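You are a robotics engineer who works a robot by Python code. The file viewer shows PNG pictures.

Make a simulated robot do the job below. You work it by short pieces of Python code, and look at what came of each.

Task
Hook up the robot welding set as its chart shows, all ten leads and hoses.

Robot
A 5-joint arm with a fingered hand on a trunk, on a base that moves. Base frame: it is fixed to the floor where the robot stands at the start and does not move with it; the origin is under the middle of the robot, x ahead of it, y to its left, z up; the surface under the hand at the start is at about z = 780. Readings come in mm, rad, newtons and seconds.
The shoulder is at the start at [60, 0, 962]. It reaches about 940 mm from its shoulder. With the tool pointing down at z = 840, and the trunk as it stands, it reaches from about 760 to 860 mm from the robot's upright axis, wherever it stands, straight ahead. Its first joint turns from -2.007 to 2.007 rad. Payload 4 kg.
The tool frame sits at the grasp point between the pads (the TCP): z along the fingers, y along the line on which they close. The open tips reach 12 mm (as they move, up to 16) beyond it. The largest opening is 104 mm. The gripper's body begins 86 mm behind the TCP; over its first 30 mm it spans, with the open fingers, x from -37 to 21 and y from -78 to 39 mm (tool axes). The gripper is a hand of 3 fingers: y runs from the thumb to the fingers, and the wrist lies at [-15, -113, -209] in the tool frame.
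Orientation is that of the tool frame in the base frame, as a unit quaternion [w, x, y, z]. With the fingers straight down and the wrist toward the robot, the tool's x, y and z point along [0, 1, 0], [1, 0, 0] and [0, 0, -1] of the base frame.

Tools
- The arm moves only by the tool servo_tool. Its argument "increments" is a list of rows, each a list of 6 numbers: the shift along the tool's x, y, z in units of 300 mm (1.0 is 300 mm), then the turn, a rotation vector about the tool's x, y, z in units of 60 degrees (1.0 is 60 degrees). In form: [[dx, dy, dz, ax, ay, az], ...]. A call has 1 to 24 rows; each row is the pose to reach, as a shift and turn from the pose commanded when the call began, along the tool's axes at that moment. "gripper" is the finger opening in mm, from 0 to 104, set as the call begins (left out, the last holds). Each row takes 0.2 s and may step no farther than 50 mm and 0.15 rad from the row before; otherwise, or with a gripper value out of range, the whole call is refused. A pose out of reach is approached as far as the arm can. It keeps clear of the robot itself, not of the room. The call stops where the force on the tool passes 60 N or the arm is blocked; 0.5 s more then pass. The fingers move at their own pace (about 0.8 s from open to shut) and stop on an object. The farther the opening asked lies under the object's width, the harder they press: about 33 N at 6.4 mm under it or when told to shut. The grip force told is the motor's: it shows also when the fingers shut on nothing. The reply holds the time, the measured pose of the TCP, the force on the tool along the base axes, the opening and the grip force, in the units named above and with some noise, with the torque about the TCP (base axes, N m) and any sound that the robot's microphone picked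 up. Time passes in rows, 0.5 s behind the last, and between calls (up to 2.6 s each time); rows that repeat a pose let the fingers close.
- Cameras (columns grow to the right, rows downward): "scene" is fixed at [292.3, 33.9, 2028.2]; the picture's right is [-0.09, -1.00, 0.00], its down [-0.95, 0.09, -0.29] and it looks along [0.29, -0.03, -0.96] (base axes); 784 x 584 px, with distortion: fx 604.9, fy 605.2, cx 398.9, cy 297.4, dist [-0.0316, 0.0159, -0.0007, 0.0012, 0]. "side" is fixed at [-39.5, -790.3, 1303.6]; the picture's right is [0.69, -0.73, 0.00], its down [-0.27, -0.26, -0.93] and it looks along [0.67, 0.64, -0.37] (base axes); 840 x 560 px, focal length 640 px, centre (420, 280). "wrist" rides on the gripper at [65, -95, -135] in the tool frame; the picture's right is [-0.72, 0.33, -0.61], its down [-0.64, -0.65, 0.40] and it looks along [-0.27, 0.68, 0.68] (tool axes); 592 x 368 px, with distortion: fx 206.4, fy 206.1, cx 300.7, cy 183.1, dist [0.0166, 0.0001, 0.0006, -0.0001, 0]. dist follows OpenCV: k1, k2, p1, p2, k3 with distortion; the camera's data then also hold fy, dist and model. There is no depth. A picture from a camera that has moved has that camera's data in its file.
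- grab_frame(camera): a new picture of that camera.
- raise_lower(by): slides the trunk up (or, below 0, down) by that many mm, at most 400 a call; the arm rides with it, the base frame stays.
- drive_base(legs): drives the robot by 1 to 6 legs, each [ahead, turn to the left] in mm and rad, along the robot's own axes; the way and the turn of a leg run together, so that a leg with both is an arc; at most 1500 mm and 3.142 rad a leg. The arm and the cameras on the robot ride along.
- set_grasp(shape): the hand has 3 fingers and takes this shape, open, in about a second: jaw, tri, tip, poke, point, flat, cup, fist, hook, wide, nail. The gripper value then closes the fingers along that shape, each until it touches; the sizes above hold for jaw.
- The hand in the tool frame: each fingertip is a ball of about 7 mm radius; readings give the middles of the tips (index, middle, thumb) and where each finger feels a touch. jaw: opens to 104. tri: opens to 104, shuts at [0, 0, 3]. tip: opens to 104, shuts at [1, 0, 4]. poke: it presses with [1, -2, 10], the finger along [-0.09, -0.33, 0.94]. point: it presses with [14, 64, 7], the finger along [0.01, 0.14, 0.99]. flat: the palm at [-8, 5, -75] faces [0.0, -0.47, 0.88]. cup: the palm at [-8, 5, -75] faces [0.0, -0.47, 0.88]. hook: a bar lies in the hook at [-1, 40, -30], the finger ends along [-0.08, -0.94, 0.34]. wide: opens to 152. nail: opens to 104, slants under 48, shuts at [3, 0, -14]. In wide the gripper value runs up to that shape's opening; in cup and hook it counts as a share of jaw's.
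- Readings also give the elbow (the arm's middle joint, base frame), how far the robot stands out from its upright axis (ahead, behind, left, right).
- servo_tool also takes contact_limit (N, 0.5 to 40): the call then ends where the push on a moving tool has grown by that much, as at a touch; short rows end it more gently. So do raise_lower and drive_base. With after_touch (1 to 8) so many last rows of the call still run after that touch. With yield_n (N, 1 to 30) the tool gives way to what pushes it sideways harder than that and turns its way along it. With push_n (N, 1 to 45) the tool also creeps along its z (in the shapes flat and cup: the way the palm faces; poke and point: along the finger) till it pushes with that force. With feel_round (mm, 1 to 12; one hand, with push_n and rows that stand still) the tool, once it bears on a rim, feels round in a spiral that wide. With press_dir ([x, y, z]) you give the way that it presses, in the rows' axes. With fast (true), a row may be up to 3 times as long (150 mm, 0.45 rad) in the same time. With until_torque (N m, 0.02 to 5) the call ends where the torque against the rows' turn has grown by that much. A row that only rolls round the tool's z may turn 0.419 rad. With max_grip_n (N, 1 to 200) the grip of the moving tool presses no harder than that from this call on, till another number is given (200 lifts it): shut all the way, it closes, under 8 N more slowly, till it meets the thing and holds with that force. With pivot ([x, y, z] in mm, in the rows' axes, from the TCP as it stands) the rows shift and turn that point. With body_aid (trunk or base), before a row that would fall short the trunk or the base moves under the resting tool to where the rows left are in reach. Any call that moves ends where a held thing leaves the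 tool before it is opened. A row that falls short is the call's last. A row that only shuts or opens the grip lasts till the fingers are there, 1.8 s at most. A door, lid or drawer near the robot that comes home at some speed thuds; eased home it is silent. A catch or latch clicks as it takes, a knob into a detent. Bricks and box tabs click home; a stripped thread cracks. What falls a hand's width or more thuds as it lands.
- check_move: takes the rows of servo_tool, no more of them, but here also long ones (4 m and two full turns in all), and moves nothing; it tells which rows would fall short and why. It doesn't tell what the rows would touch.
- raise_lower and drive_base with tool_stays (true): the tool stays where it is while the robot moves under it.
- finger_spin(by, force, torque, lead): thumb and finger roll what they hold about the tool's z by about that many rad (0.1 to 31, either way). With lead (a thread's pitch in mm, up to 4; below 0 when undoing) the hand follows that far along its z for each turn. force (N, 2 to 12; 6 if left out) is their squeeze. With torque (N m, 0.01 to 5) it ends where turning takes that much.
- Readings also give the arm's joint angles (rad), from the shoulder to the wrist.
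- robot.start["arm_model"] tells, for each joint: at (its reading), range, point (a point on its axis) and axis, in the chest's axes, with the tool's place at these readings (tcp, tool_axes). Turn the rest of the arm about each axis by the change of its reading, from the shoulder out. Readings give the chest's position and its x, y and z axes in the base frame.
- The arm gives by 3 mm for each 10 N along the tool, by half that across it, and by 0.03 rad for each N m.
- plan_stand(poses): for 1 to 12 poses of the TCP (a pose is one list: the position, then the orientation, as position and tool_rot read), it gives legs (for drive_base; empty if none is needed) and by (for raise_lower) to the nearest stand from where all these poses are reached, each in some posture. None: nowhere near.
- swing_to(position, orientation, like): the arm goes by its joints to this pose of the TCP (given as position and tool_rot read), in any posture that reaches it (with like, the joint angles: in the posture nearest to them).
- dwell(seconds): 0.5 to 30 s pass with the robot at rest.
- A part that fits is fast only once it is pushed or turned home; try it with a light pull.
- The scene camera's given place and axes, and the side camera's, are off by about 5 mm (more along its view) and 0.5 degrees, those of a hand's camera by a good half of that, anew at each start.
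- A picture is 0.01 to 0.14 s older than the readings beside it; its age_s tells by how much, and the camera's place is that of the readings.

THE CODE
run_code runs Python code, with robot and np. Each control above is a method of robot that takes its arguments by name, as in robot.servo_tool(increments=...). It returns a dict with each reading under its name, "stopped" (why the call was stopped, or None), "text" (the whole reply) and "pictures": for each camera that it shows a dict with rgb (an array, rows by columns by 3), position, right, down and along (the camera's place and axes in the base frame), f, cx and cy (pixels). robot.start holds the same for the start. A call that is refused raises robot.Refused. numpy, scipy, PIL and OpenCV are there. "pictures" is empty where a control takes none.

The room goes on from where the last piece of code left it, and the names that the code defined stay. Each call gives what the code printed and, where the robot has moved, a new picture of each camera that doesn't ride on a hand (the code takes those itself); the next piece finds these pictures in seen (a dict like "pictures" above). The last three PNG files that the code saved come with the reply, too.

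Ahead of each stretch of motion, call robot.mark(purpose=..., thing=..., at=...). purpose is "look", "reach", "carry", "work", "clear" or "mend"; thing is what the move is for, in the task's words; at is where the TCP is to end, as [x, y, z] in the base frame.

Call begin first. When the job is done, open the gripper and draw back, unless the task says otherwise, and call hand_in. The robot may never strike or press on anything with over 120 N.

Request:
begin()

```text
The code runs in /workdir/runs/start0.
t: 0.0
position: [489.3, -265.3, 1202.4]
tool_rot: [-0.002, 0.883, 0.469, 0.003]
ft_force: [0.4, 0.5, 0.1]
wrist_torque: [0.0, 0.03, -0.01]
gripper_width: 103.6
finger_force: 0.1
shape: jaw
fingertips: [[6.0, 57.7, 3.0], [-11.1, 59.0, 3.3], [-0.2, -58.8, 1.9]]
joint angles: [0.585, 0.044, 0.0, 1.311, 0.0, 1.141, 0.012]
elbow: [104.7, -29.4, 1297.9]
trunk travel left (down, up): [-475.0, 515.0]
robot x, y, heading: [-1.0, -1.2, -0.001]
stands out: [552.0, 286.0, 326.0, 326.0]
chest position: [0.4, 0.1, 961.9]
chest axes: [[1.0, 0.0, 0.0], [0.0, 1.0, 0.0], [0.0, 0.0, 1.0]]
at 0 s; pictures: scene, side
```

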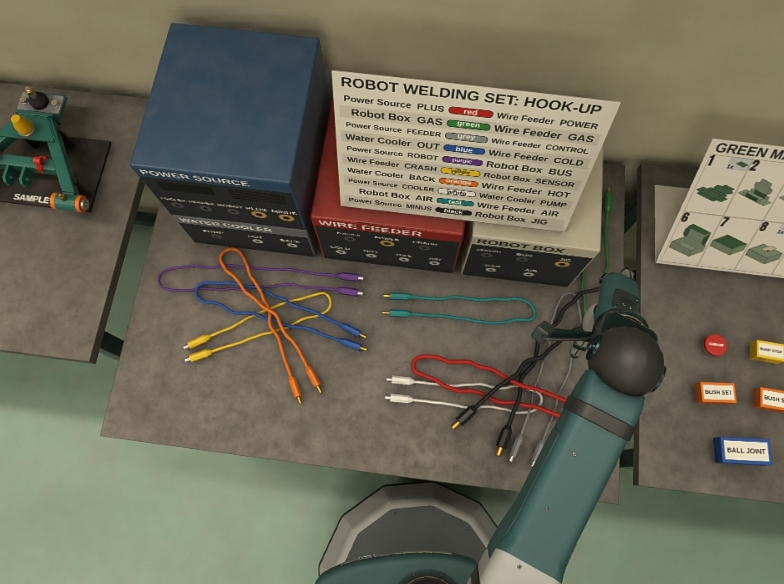

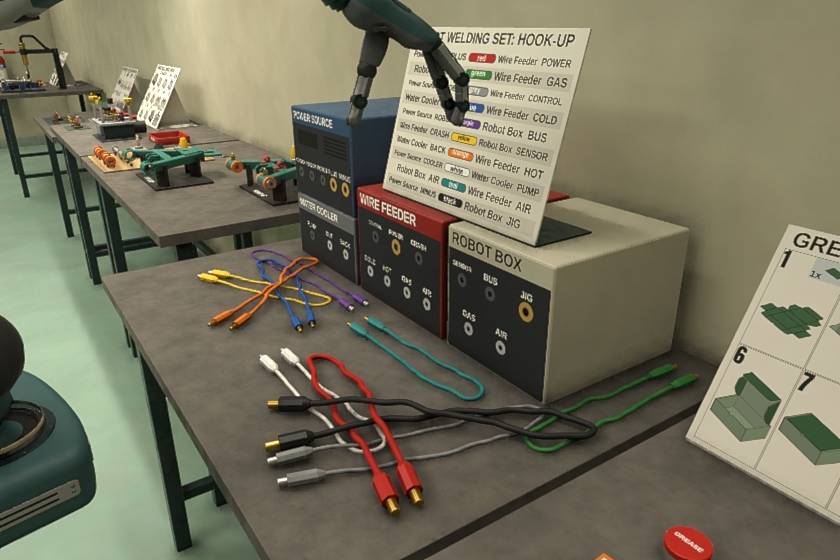

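```python
import cv2, json
from PIL import Image
s=robot.start
for k,v in s.items():
    if k!='pictures': print(k,':',v)
for k,p in s['pictures'].items():
    print(k,{a:(b if a!='rgb' else b.shape) for a,b in p.items()})
def save(name,rgb,box=None,z=1):
    im=Image.fromarray(np.asarray(rgb).astype(np.uint8))
    if box: im=im.crop(box)
    if z!=1: im=im.resize((int(im.width*z),int(im.height*z)),Image.LANCZOS)
    im.save(name)
save('a.png',s['pictures']['scene']['rgb'],(320,60,640,300),4)
save('b.png',s['pictures']['side']['rgb'],(280,90,580,400),4)
w=robot.grab_frame(camera='wrist')
print(w.keys()); print(w['text'])
save('c.png',w['pictures']['wrist']['rgb'],None,2)
```

```text
stopped : None
text : t: 0.0
position: [489.3, -265.3, 1202.4]
tool_rot: [-0.002, 0.883, 0.469, 0.003]
ft_force: [0.4, 0.5, 0.1]
wrist_torque: [0.0, 0.03, -0.01]
gripper_width: 103.6
finger_force: 0.1
shape: jaw
fingertips: [[6.0, 57.7, 3.0], [-11.1, 59.0, 3.3], [-0.2, -58.8, 1.9]]
joint angles: [0.585, 0.044, 0.0, 1.311, 0.0, 1.141, 0.012]
elbow: [104.7, -29.4, 1297.9]
trunk travel left (down, up): [-475.0, 515.0]
robot x, y, heading: [-1.0, -1.2, -0.001]
stands out: [552.0, 286.0, 326.0, 326.0]
chest position: [0.4, 0.1, 961.9]
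chest axes: [[1.0, 0.0, 0.0], [0.0, 1.0, 0.0], [0.0, 0.0, 1.0]]
t : 0.0
position : [489.3, -265.3, 1202.4]
tool_rot : [-0.002, 0.883, 0.469, 0.003]
ft_force : [0.4, 0.5, 0.1]
wrist_torque : [0.0, 0.03, -0.01]
gripper_width : 103.6
finger_force : 0.1
shape : jaw
fingertips : [[6.0, 57.7, 3.0], [-11.1, 59.0, 3.3], [-0.2, -58.8, 1.9]]
joint angles : [0.585, 0.044, 0.0, 1.311, 0.0, 1.141, 0.012]
elbow : [104.7, -29.4, 1297.9]
trunk travel left (down, up) : [-475.0, 515.0]
robot x, y, heading : [-1.0, -1.2, -0.001]
stands out : [552.0, 286.0, 326.0, 326.0]
chest position : [0.4, 0.1, 961.9]
chest axes : [[1.0, 0.0, 0.0], [0.0, 1.0, 0.0], [0.0, 0.0, 1.0]]
arm_model : {'at': [0.58521, 0.04346, 0.0, 1.31127, 0.0, 1.14127, 0.01204], 'range': [[-1.95477, 1.95477], [-0.31416, 2.70526], [0.0, 0.0], [0.03491, 2.56563], [0.0, 0.0], [-2.00713, 2.00713], [-3.00197, 3.00197]], 'point': [[60.0, 0.0, -99.9], [60.0, 0.0, 0.1], [63.7, -2.5, 101.8], [103.4, -28.8, 337.5], [189.1, -85.6, 398.3], [385.5, -215.7, 450.0], [420.6, -239.0, 394.1]], 'axis': [[0.0, 0.0, -1.0], [0.5524, 0.8336, 0.0], [0.0, 0.0, 0.0], [0.5524, 0.8336, 0.0], [0.0, 0.0, 0.0], [0.5524, 0.8336, 0.0], [0.5016, -0.3323, -0.7987]], 'slides': [False, False, False, False, False, False, False], 'tcp': [488.8, -265.5, 240.9], 'tool_axes': [[0.5604, 0.8282, 0.0073], [0.8282, -0.5604, -0.0002], [0.0039, 0.0061, -1.0]]}
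scene {'position': array([ 292.3,   33.9, 2028.2]), 'right': array([-0.0901, -0.9959,  0.    ]), 'down': array([-0.953 ,  0.0862, -0.2906]), 'along': array([ 0.2894, -0.0262, -0.9569]), 'f': 604.9, 'cx': 398.9, 'cy': 297.4, 'fy': 605.2, 'dist': array([-0.0316,  0.0159, -0.0007,  0.0012,  0.    ]), 'model': 'radial', 'age_s': 0.037, 'rgb': (584, 784, 3)}
wrist {'position': array([ 444.4, -159.6, 1338.7]), 'right': array([-0.1355, -0.7818,  0.6086]), 'down': array([-0.8977, -0.163 , -0.4094]), 'along': array([ 0.4193, -0.6018, -0.6797]), 'f': 206.4, 'cx': 300.7, 'cy': 183.1, 'fy': 206.1, 'dist': array([ 0.0166,  0.0001,  0.0006, -0.0001,  0.    ]), 'model': 'radial', 'age_s': 0.025, 'rgb': (368, 592, 3)}
side {'position': array([ -39.5, -790.3, 1303.6]), 'right': array([ 0.6866, -0.727 ,  0.    ]), 'down': array([-0.272 , -0.2569, -0.9274]), 'along': array([ 0.6742,  0.6368, -0.3741]), 'f': 639.8, 'cx': 420.0, 'cy': 280.0, 'age_s': 0.02, 'rgb': (560, 840, 3)}
dict_keys(['stopped', 'text', 'taken', 'pictures'])
taken
at 0 s; pictures: a.png, b.png, c.png
```

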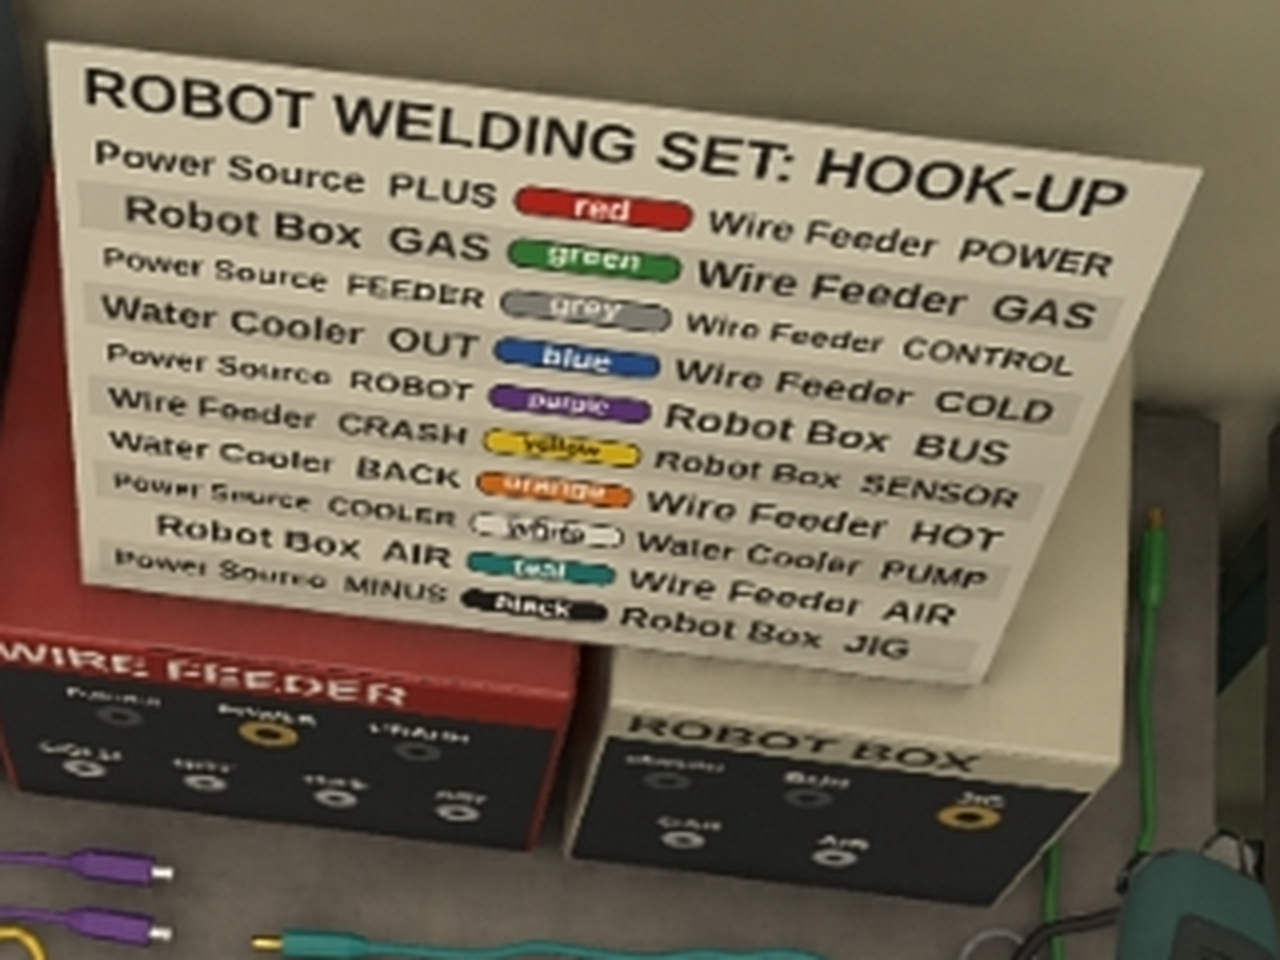

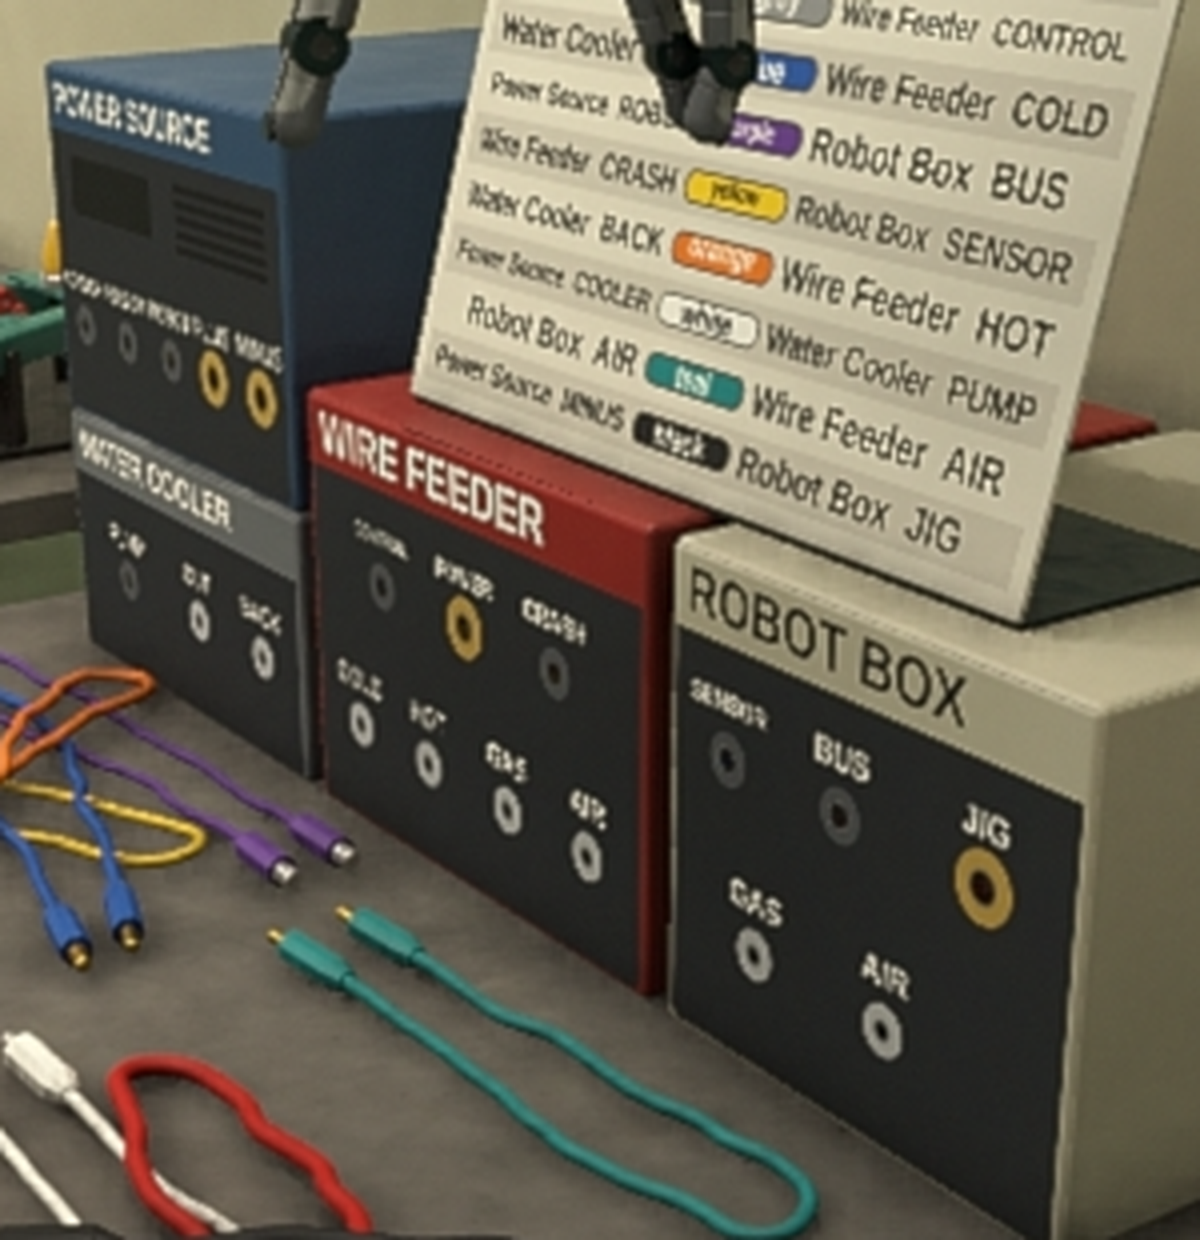

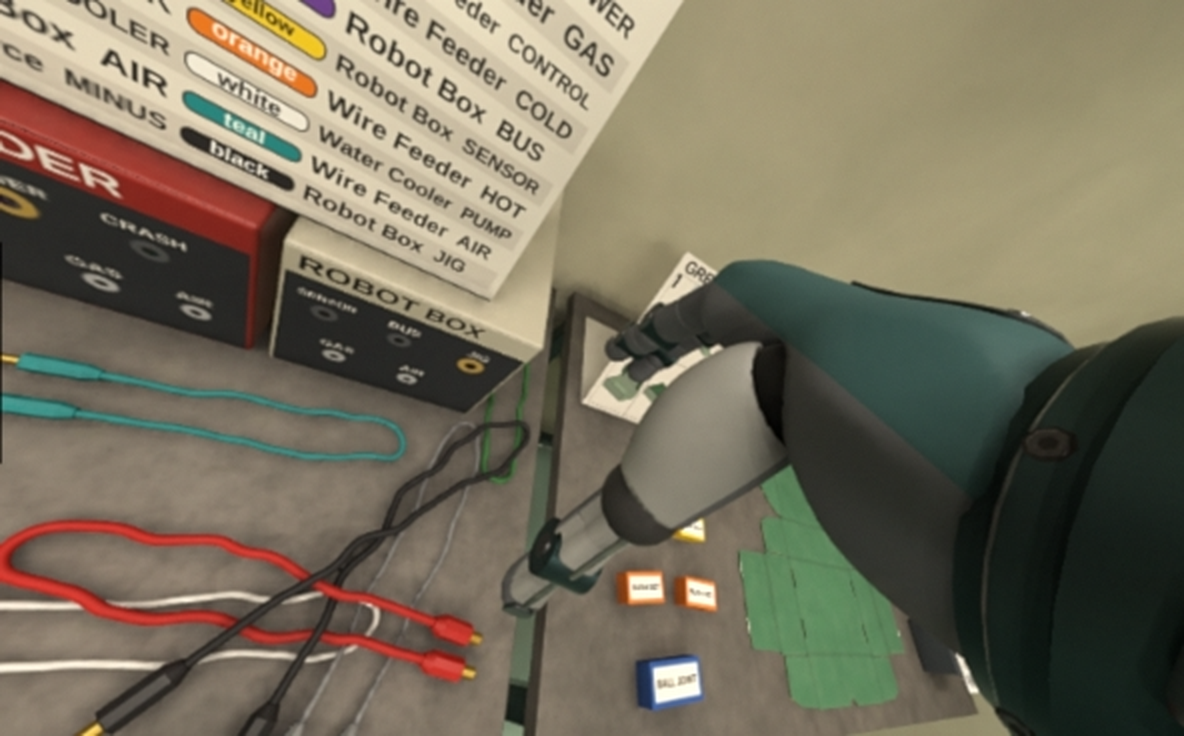

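```python
import time
def grab(cam,n=1):
    acc=None
    for i in range(n):
        p=robot.grab_frame(camera=cam)['pictures'][cam]
        a=p['rgb'].astype(np.float32)
        acc=a if acc is None else acc+a
    p=dict(p); p['rgb']=(acc/n).clip(0,255).round().astype(np.uint8)
    return p
t0=time.time()
S0=grab('scene',8); D0=grab('side',8); W0=grab('wrist',8)
print(time.time()-t0)
def crop(name,p,box,z,grid=10,gamma=1.0):
    from PIL import ImageDraw
    rgb=p['rgb'] if isinstance(p,dict) else p
    if gamma!=1: rgb=(255*(rgb/255.)**gamma).astype(np.uint8)
    im=Image.fromarray(rgb).crop(box); im=im.resize((int(im.width*z),int(im.height*z)),Image.BICUBIC)
    d=ImageDraw.Draw(im)
    if grid:
        for x in range((box[0]+grid-1)//grid*grid,box[2],grid):
            X=(x-box[0]+.5)*z; d.line([X,0,X,6],fill=(255,255,0)); d.text((X-8,8),str(x),fill=(255,255,0))
        for y in range((box[1]+grid-1)//grid*grid,box[3],grid):
            Y=(y-box[1]+.5)*z; d.line([0,Y,6,Y],fill=(255,255,0)); d.text((8,Y-5),str(y),fill=(255,255,0))
    if name: im.save(name)
    return im
crop('a.png',D0,(240,330,460,530),6)
crop('b.png',S0,(140,230,400,420),5)
crop('c.png',S0,(370,260,640,490),5)
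```

```text
10.112022638320923
at 0 s; pictures: a.png, b.png, c.png
```

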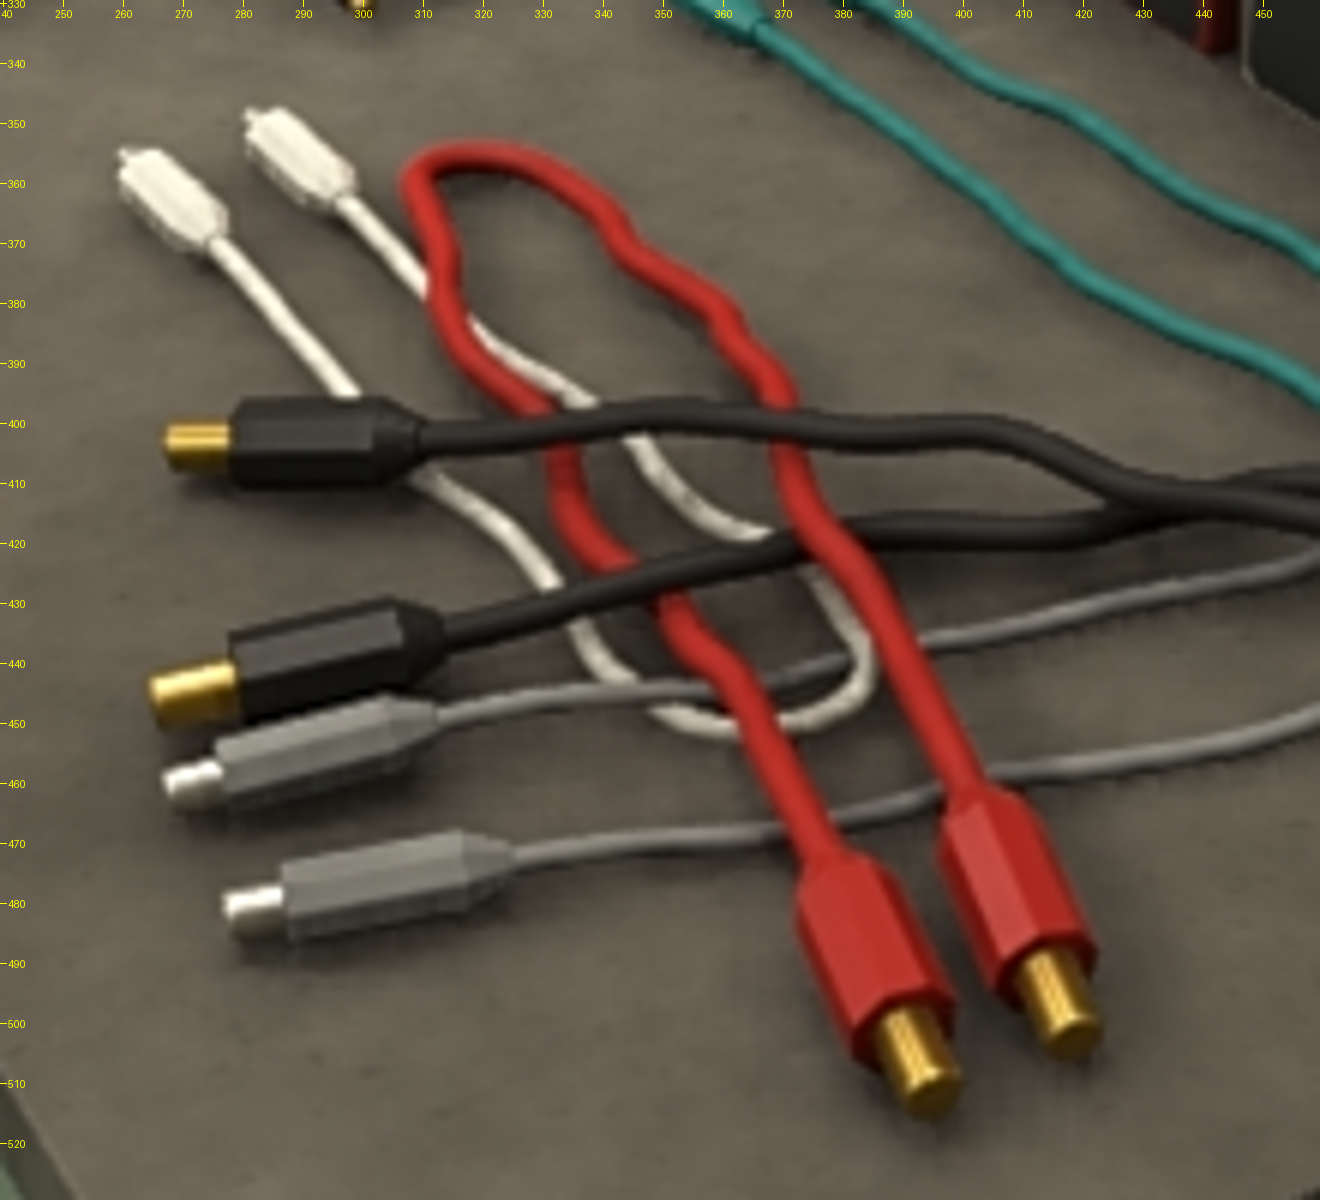

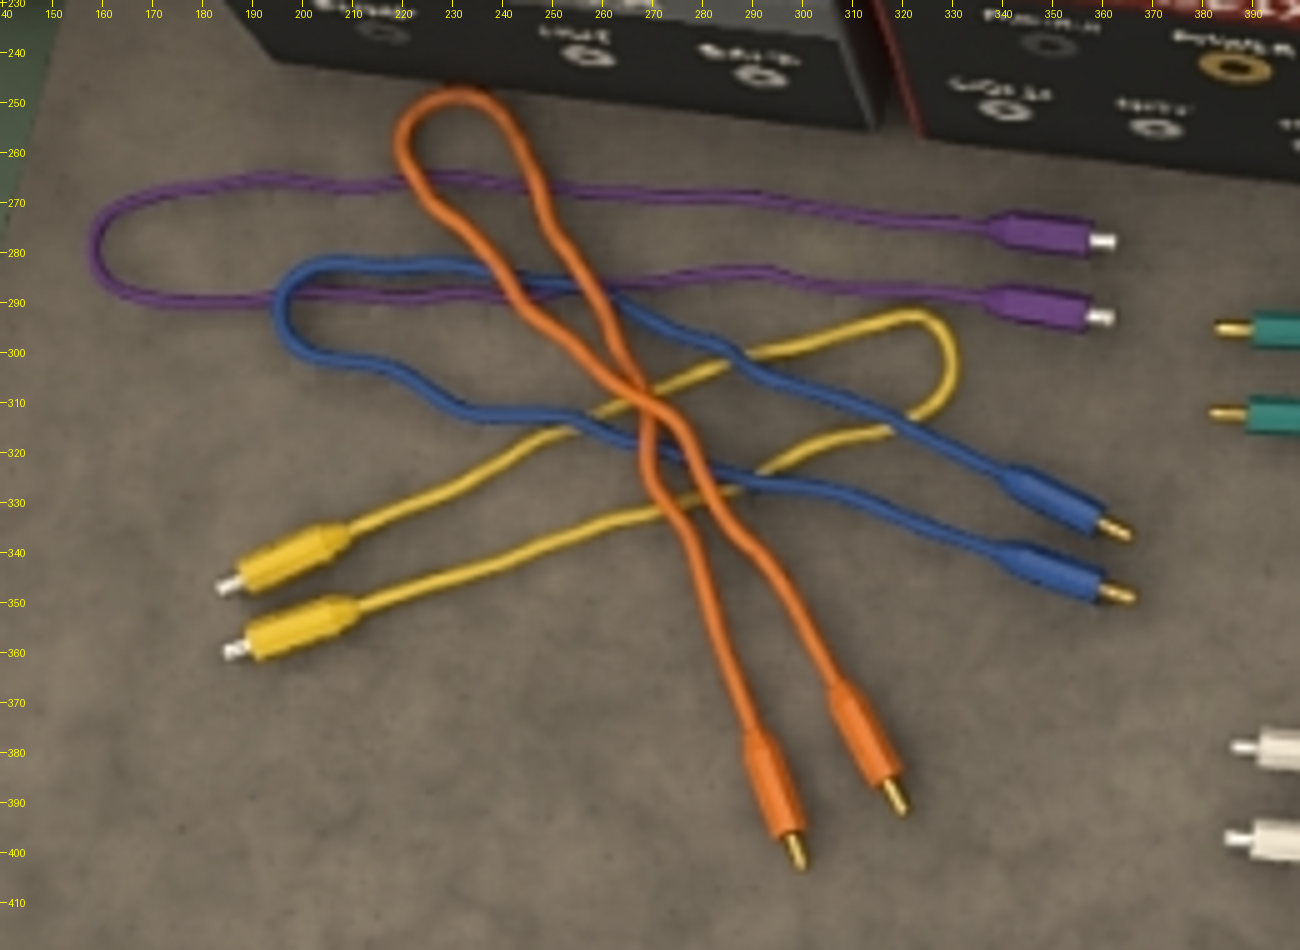

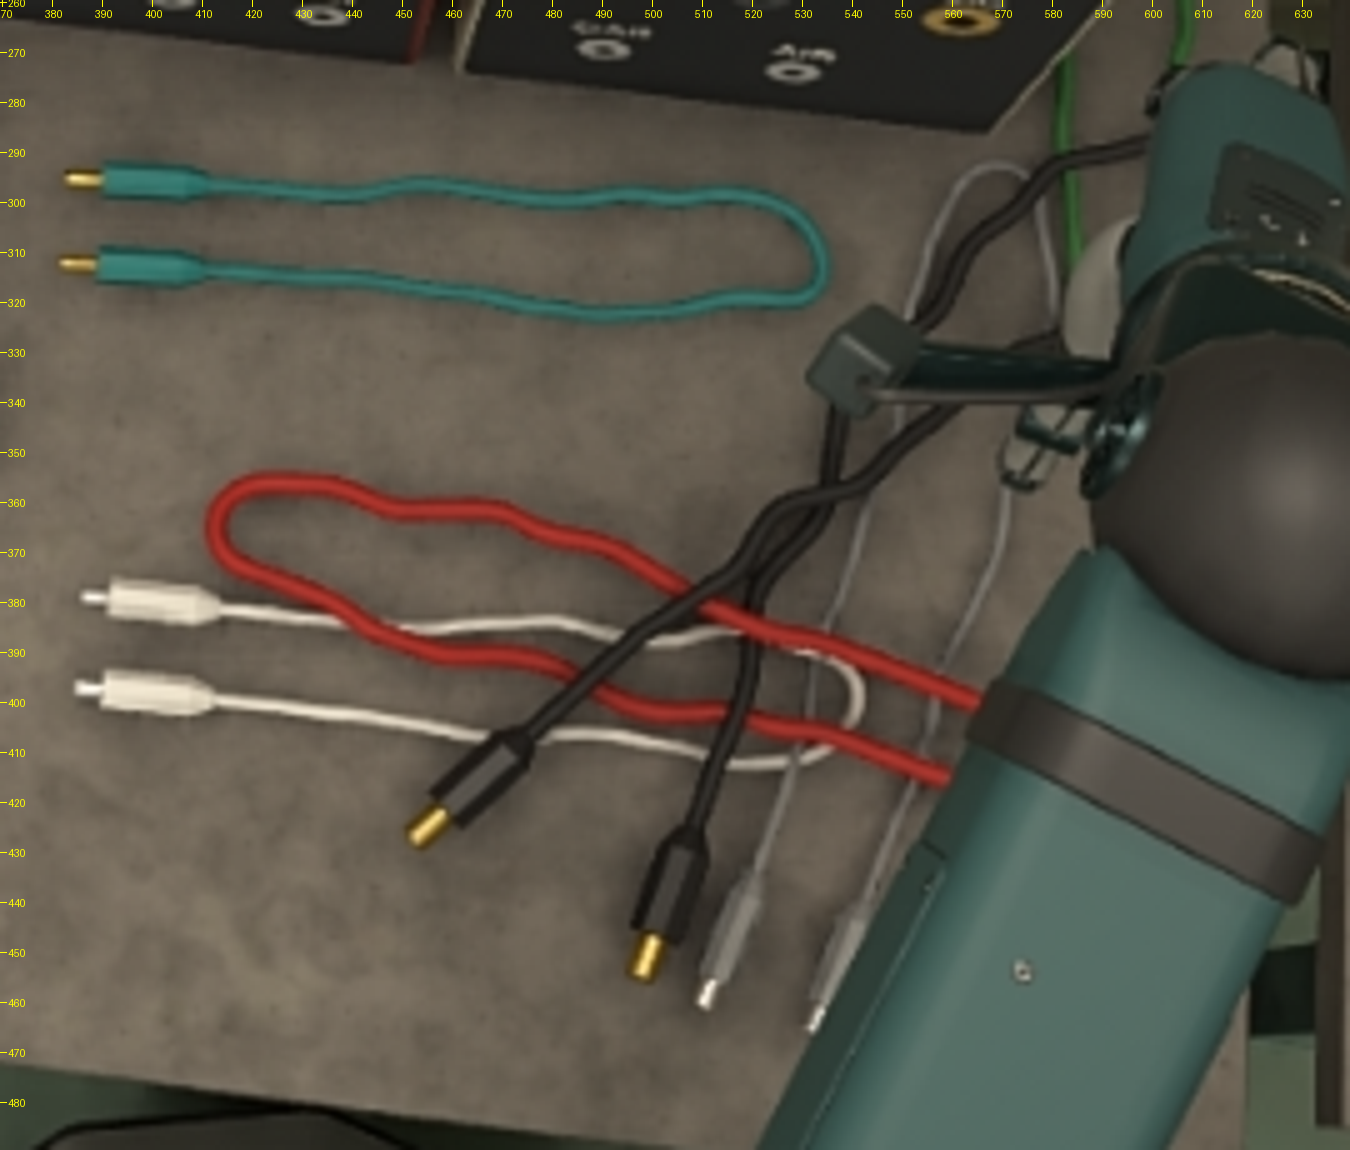

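```python
crop('a.png',D0,(285,140,555,400),5,gamma=0.7)
im1=crop(None,S0,(140,165,380,265),6,gamma=0.7); im2=crop(None,S0,(370,210,610,300),6,gamma=0.7)
def stack(ims,name,horiz=False):
    if horiz:
        W=sum(i.width for i in ims);H=max(i.height for i in ims); o=Image.new('RGB',(W,H)); x=0
        for i in ims: o.paste(i,(x,0)); x+=i.width
    else:
        W=max(i.width for i in ims);H=sum(i.height for i in ims); o=Image.new('RGB',(W,H)); y=0
        for i in ims: o.paste(i,(0,y)); y+=i.height
    o.save(name)
stack([im1,im2],'b.png')
crop('c.png',W0,(0,70,280,368),4.5,gamma=0.7)
```

```text
at 0 s; pictures: a.png, b.png, c.png
```

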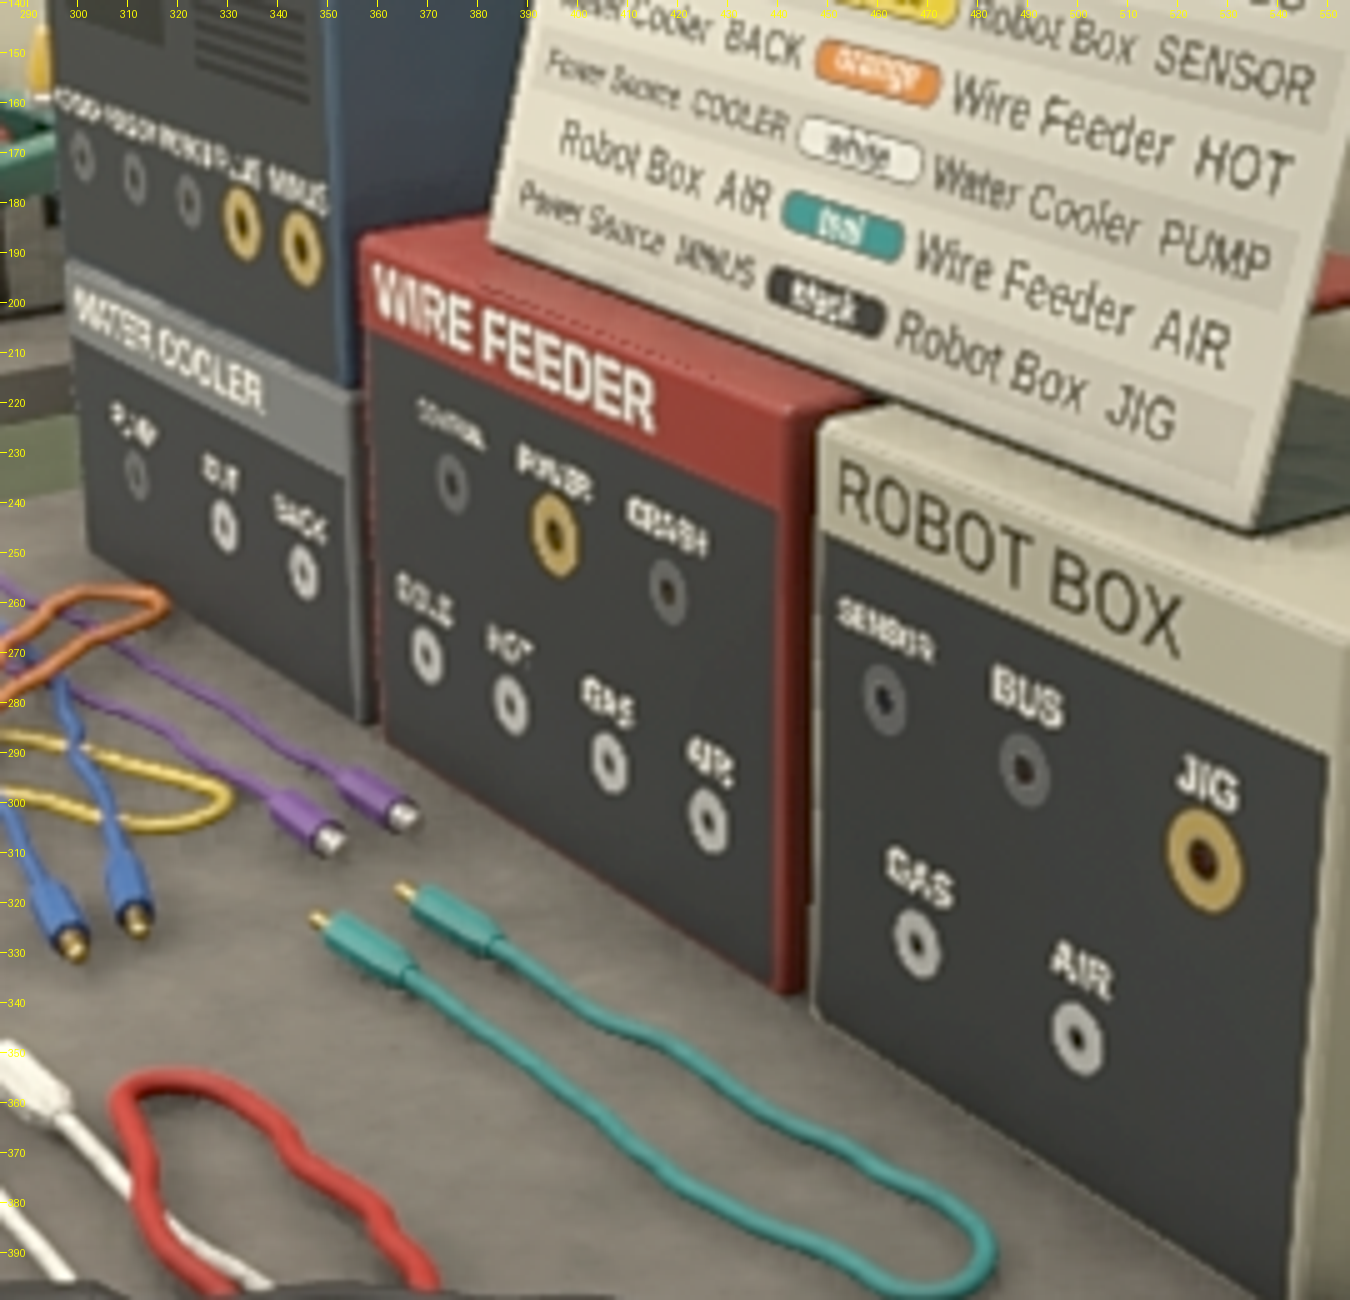

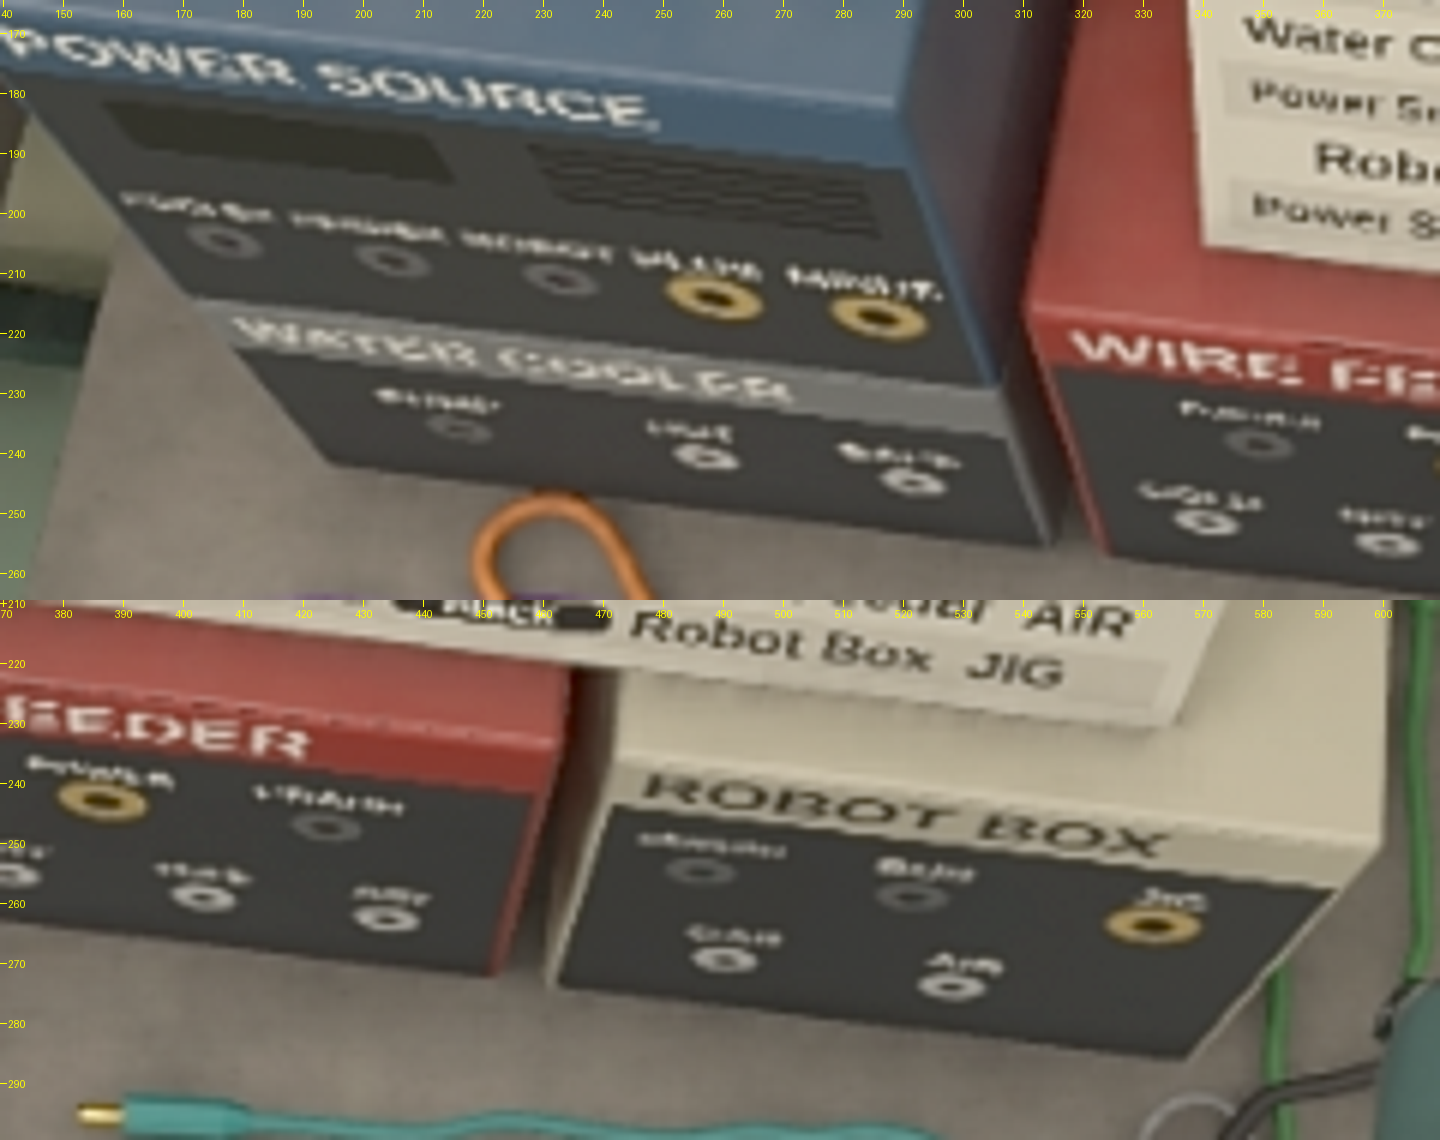

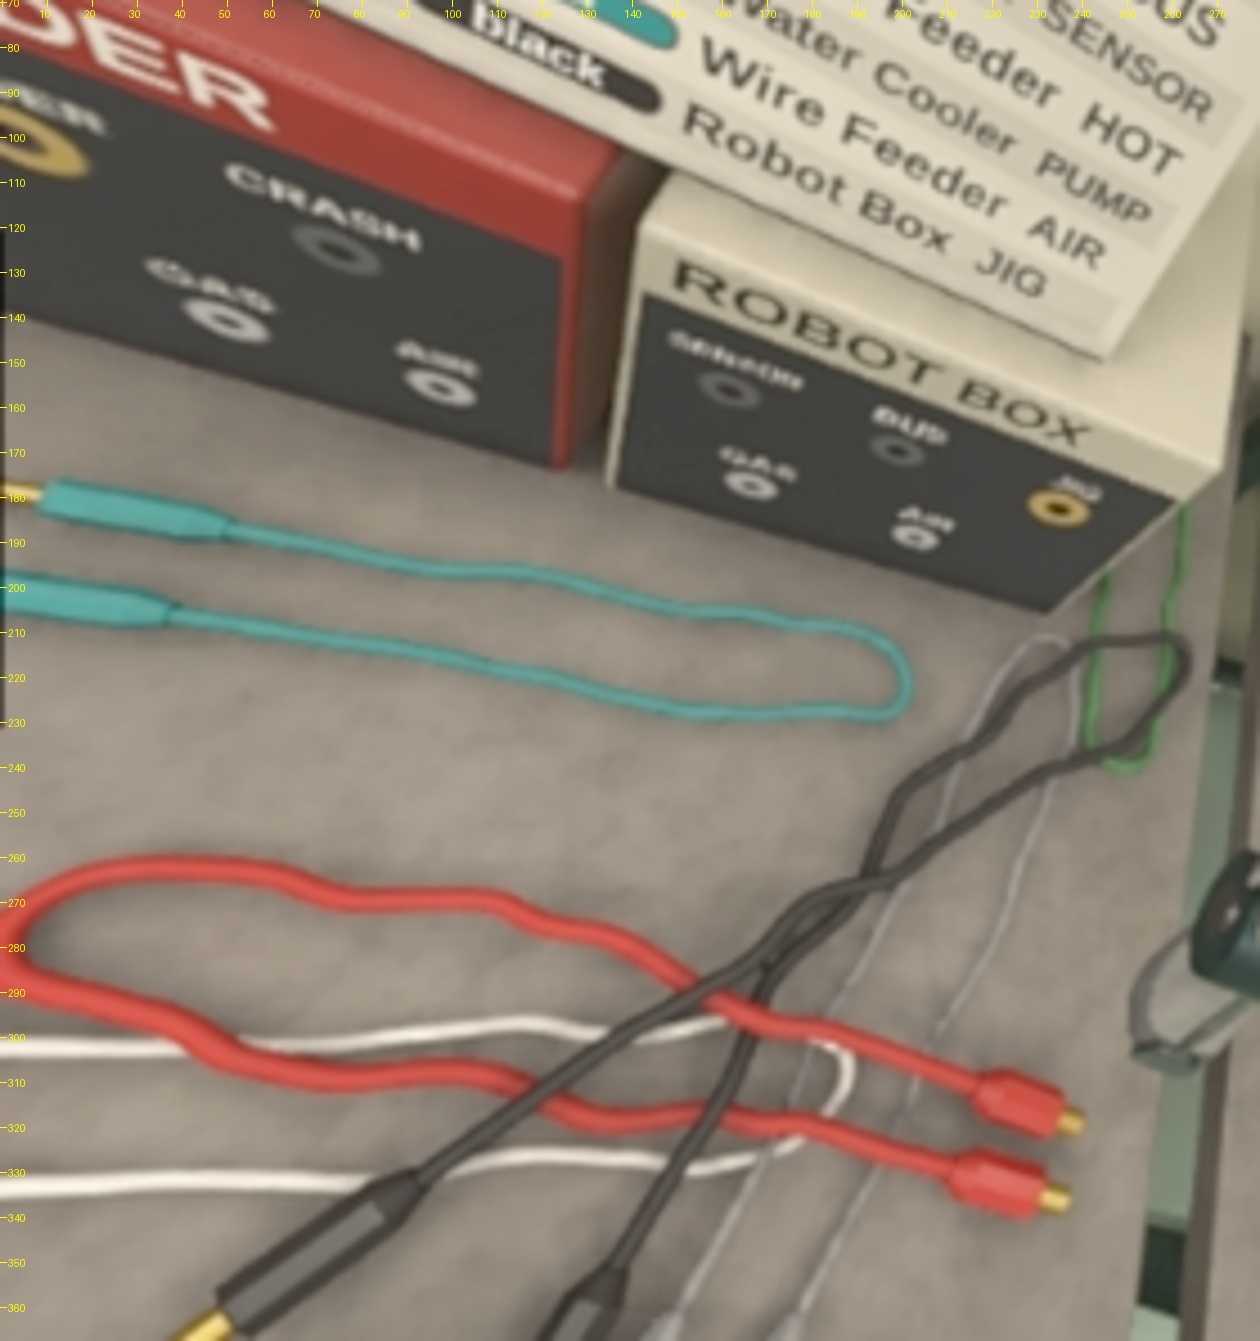

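```python
from scipy.spatial.transform import Rotation as Rot
from scipy.optimize import least_squares
np.set_printoptions(precision=2,suppress=True,linewidth=160)
def camR(p): return np.array([p['right'],p['down'],p['along']],float)
def proj(p,X):
    X=np.atleast_2d(np.asarray(X,float)); c=(X-np.asarray(p['position']))@camR(p).T
    x=c[:,0]/c[:,2]; y=c[:,1]/c[:,2]
    if 'dist' in p:
        k1,k2,p1,p2,k3=p['dist']; r2=x*x+y*y; g=1+k1*r2+k2*r2**2+k3*r2**3
        x,y=x*g+2*p1*x*y+p2*(r2+2*x*x), y*g+p1*(r2+2*y*y)+2*p2*x*y
    return np.c_[p['f']*x+p['cx'],p.get('fy',p['f'])*y+p['cy']]
def ray(p,uv):
    xd=(uv[0]-p['cx'])/p['f']; yd=(uv[1]-p['cy'])/p.get('fy',p['f']); x,y=xd,yd
    if 'dist' in p:
        k1,k2,p1,p2,k3=p['dist']
        for i in range(20):
            r2=x*x+y*y; g=1+k1*r2+k2*r2**2+k3*r2**3
            x,y=(xd-2*p1*x*y-p2*(r2+2*x*x))/g,(yd-p1*(r2+2*y*y)-2*p2*x*y)/g
    d=camR(p).T@np.array([x,y,1.]); return np.asarray(p['position'],float),d/np.linalg.norm(d)
def onplane(p,uv,val,ax=2):
    o,d=ray(p,uv); return o+d*(val-o[ax])/d[ax]
def tri(obs):
    A=np.zeros((3,3));b=np.zeros(3)
    for p,uv in obs:
        o,d=ray(p,uv); M=np.eye(3)-np.outer(d,d); A+=M;b+=M@o
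    X=np.linalg.solve(A,b)
    return X,[proj(p,X)[0]-uv for p,uv in obs]
def px(box,z,X,Y): return np.array([box[0]+X/z-.5,box[1]+Y/z-.5])
names='PS_COOLER PS_FEEDER PS_ROBOT PS_PLUS PS_MINUS WC_PUMP WC_OUT WC_BACK WF_CONTROL WF_POWER WF_CRASH WF_COLD WF_HOT WF_GAS WF_AIR RB_SENSOR RB_BUS RB_JIG RB_GAS RB_AIR'.split()
sd=[(83,157),(135,179),(189,201),(242,225),(302,250),(136,475),(225,526),(304,572),(452,483),(555,535),(668,591),(428,656),(512,705),(610,763),(709,821),(885,700),(1025,770),(1205,860),(918,944),(1078,1039)]
uvD={n:px((285,140),5,*a) for n,a in zip(names,sd)}
uvS={}
for n,a in dict(PS_COOLER=(224,241),PS_FEEDER=(393,261),PS_ROBOT=(560,280),PS_PLUS=(714,298),PS_MINUS=(879,317),WC_PUMP=(459,428),WC_OUT=(707,457),WC_BACK=(913,481),WF_CONTROL=(1259,444),WF_COLD=(1206,522),WF_HOT=(1387,544)).items(): uvS[n]=px((140,165),6,*a)
for n,a in dict(WF_POWER=(102,801),WF_CRASH=(326,828),WF_GAS=(203,897),WF_AIR=(386,919),RB_SENSOR=(700,871),RB_BUS=(912,896),RB_JIG=(1153,925),RB_GAS=(725,960),RB_AIR=(952,987)).items(): uvS[n]=px((370,210),6,a[0],a[1]-600)
uvW={n:px((0,70),4.5,*a) for n,a in dict(WF_CRASH=(337,250),WF_GAS=(227,320),WF_AIR=(441,388),RB_SENSOR=(729,389),RB_BUS=(898,450),RB_JIG=(1059,508),RB_GAS=(751,485),RB_AIR=(916,537)).items()}
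SK={}
for n in names:
    X,r=tri([(S0,uvS[n]),(D0,uvD[n])]); SK[n]=X
    print(n,X,r, (proj(W0,X)[0]-uvW[n]) if n in uvW else '')
crop('a.png',D0,(185,235,400,345),6.5)
stack([crop(None,D0,(620,350,720,410),8),crop(None,S0,(570,170,650,280),6)],'b.png',True)
```

```text
PS_COOLER [829.93 408.24 986.16] [array([ 0.42, -0.71]), array([-0.67,  0.16])] 
PS_FEEDER [818.05 354.46 986.15] [array([ 0.44, -0.76]), array([-0.73,  0.18])] 
PS_ROBOT [806.37 301.57 986.57] [array([ 0.45, -0.77]), array([-0.76,  0.2 ])] 
PS_PLUS [796.11 253.38 985.7 ] [array([ 0.46, -0.77]), array([-0.79,  0.22])] 
PS_MINUS [784.94 201.72 985.71] [array([ 0.49, -0.84]), array([-0.87,  0.25])] 
WC_PUMP [823.32 375.19 842.04] [array([ 0.38, -0.65]), array([-0.67,  0.16])] 
WC_OUT [804.6  287.43 841.89] [array([ 0.46, -0.81]), array([-0.87,  0.23])] 
WC_BACK [788.97 215.17 841.81] [array([ 0.48, -0.84]), array([-0.94,  0.26])] 
WF_CONTROL [760.63  89.   916.65] [array([ 0.58, -0.98]), array([-1.12,  0.36])] 
WF_POWER [744.78  16.27 916.3 ] [array([ 0.66, -1.09]), array([-1.31,  0.44])] 
WF_CRASH [728.79 -56.43 916.43] [array([ 0.75, -1.19]), array([-1.51,  0.54])] [-4.11 -2.48]
WF_COLD [766.87 113.47 836.2 ] [array([ 0.6 , -1.04]), array([-1.22,  0.38])] 
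WF_HOT [753.06  50.5  836.24] [array([ 0.67, -1.14]), array([-1.39,  0.45])] 
WF_GAS [738.4  -17.28 836.01] [array([ 0.7 , -1.16]), array([-1.47,  0.5 ])] [-4.21 -2.62]
WF_AIR [724.49 -80.33 836.17] [array([ 0.75, -1.2 ]), array([-1.59,  0.56])] [-3.82 -2.36]
RB_SENSOR [ 703.23 -177.3   915.62] [array([ 0.88, -1.29]), array([-1.79,  0.69])] [-3.39 -1.52]
RB_BUS [ 688.45 -245.49  915.51] [array([ 0.97, -1.33]), array([-1.98,  0.79])] [-3.25 -1.29]
RB_JIG [ 671.77 -323.08  915.08] [array([ 1.15, -1.47]), array([-2.37,  0.97])] [-3.18 -1.  ]
RB_GAS [ 699.23 -196.84  835.68] [array([ 0.91, -1.36]), array([-1.97,  0.74])] [-3.18 -1.51]
RB_AIR [ 682.39 -274.51  835.29] [array([ 0.97, -1.37]), array([-2.14,  0.83])] [-3.24 -1.17]
at 0 s; pictures: a.png, b.png
```

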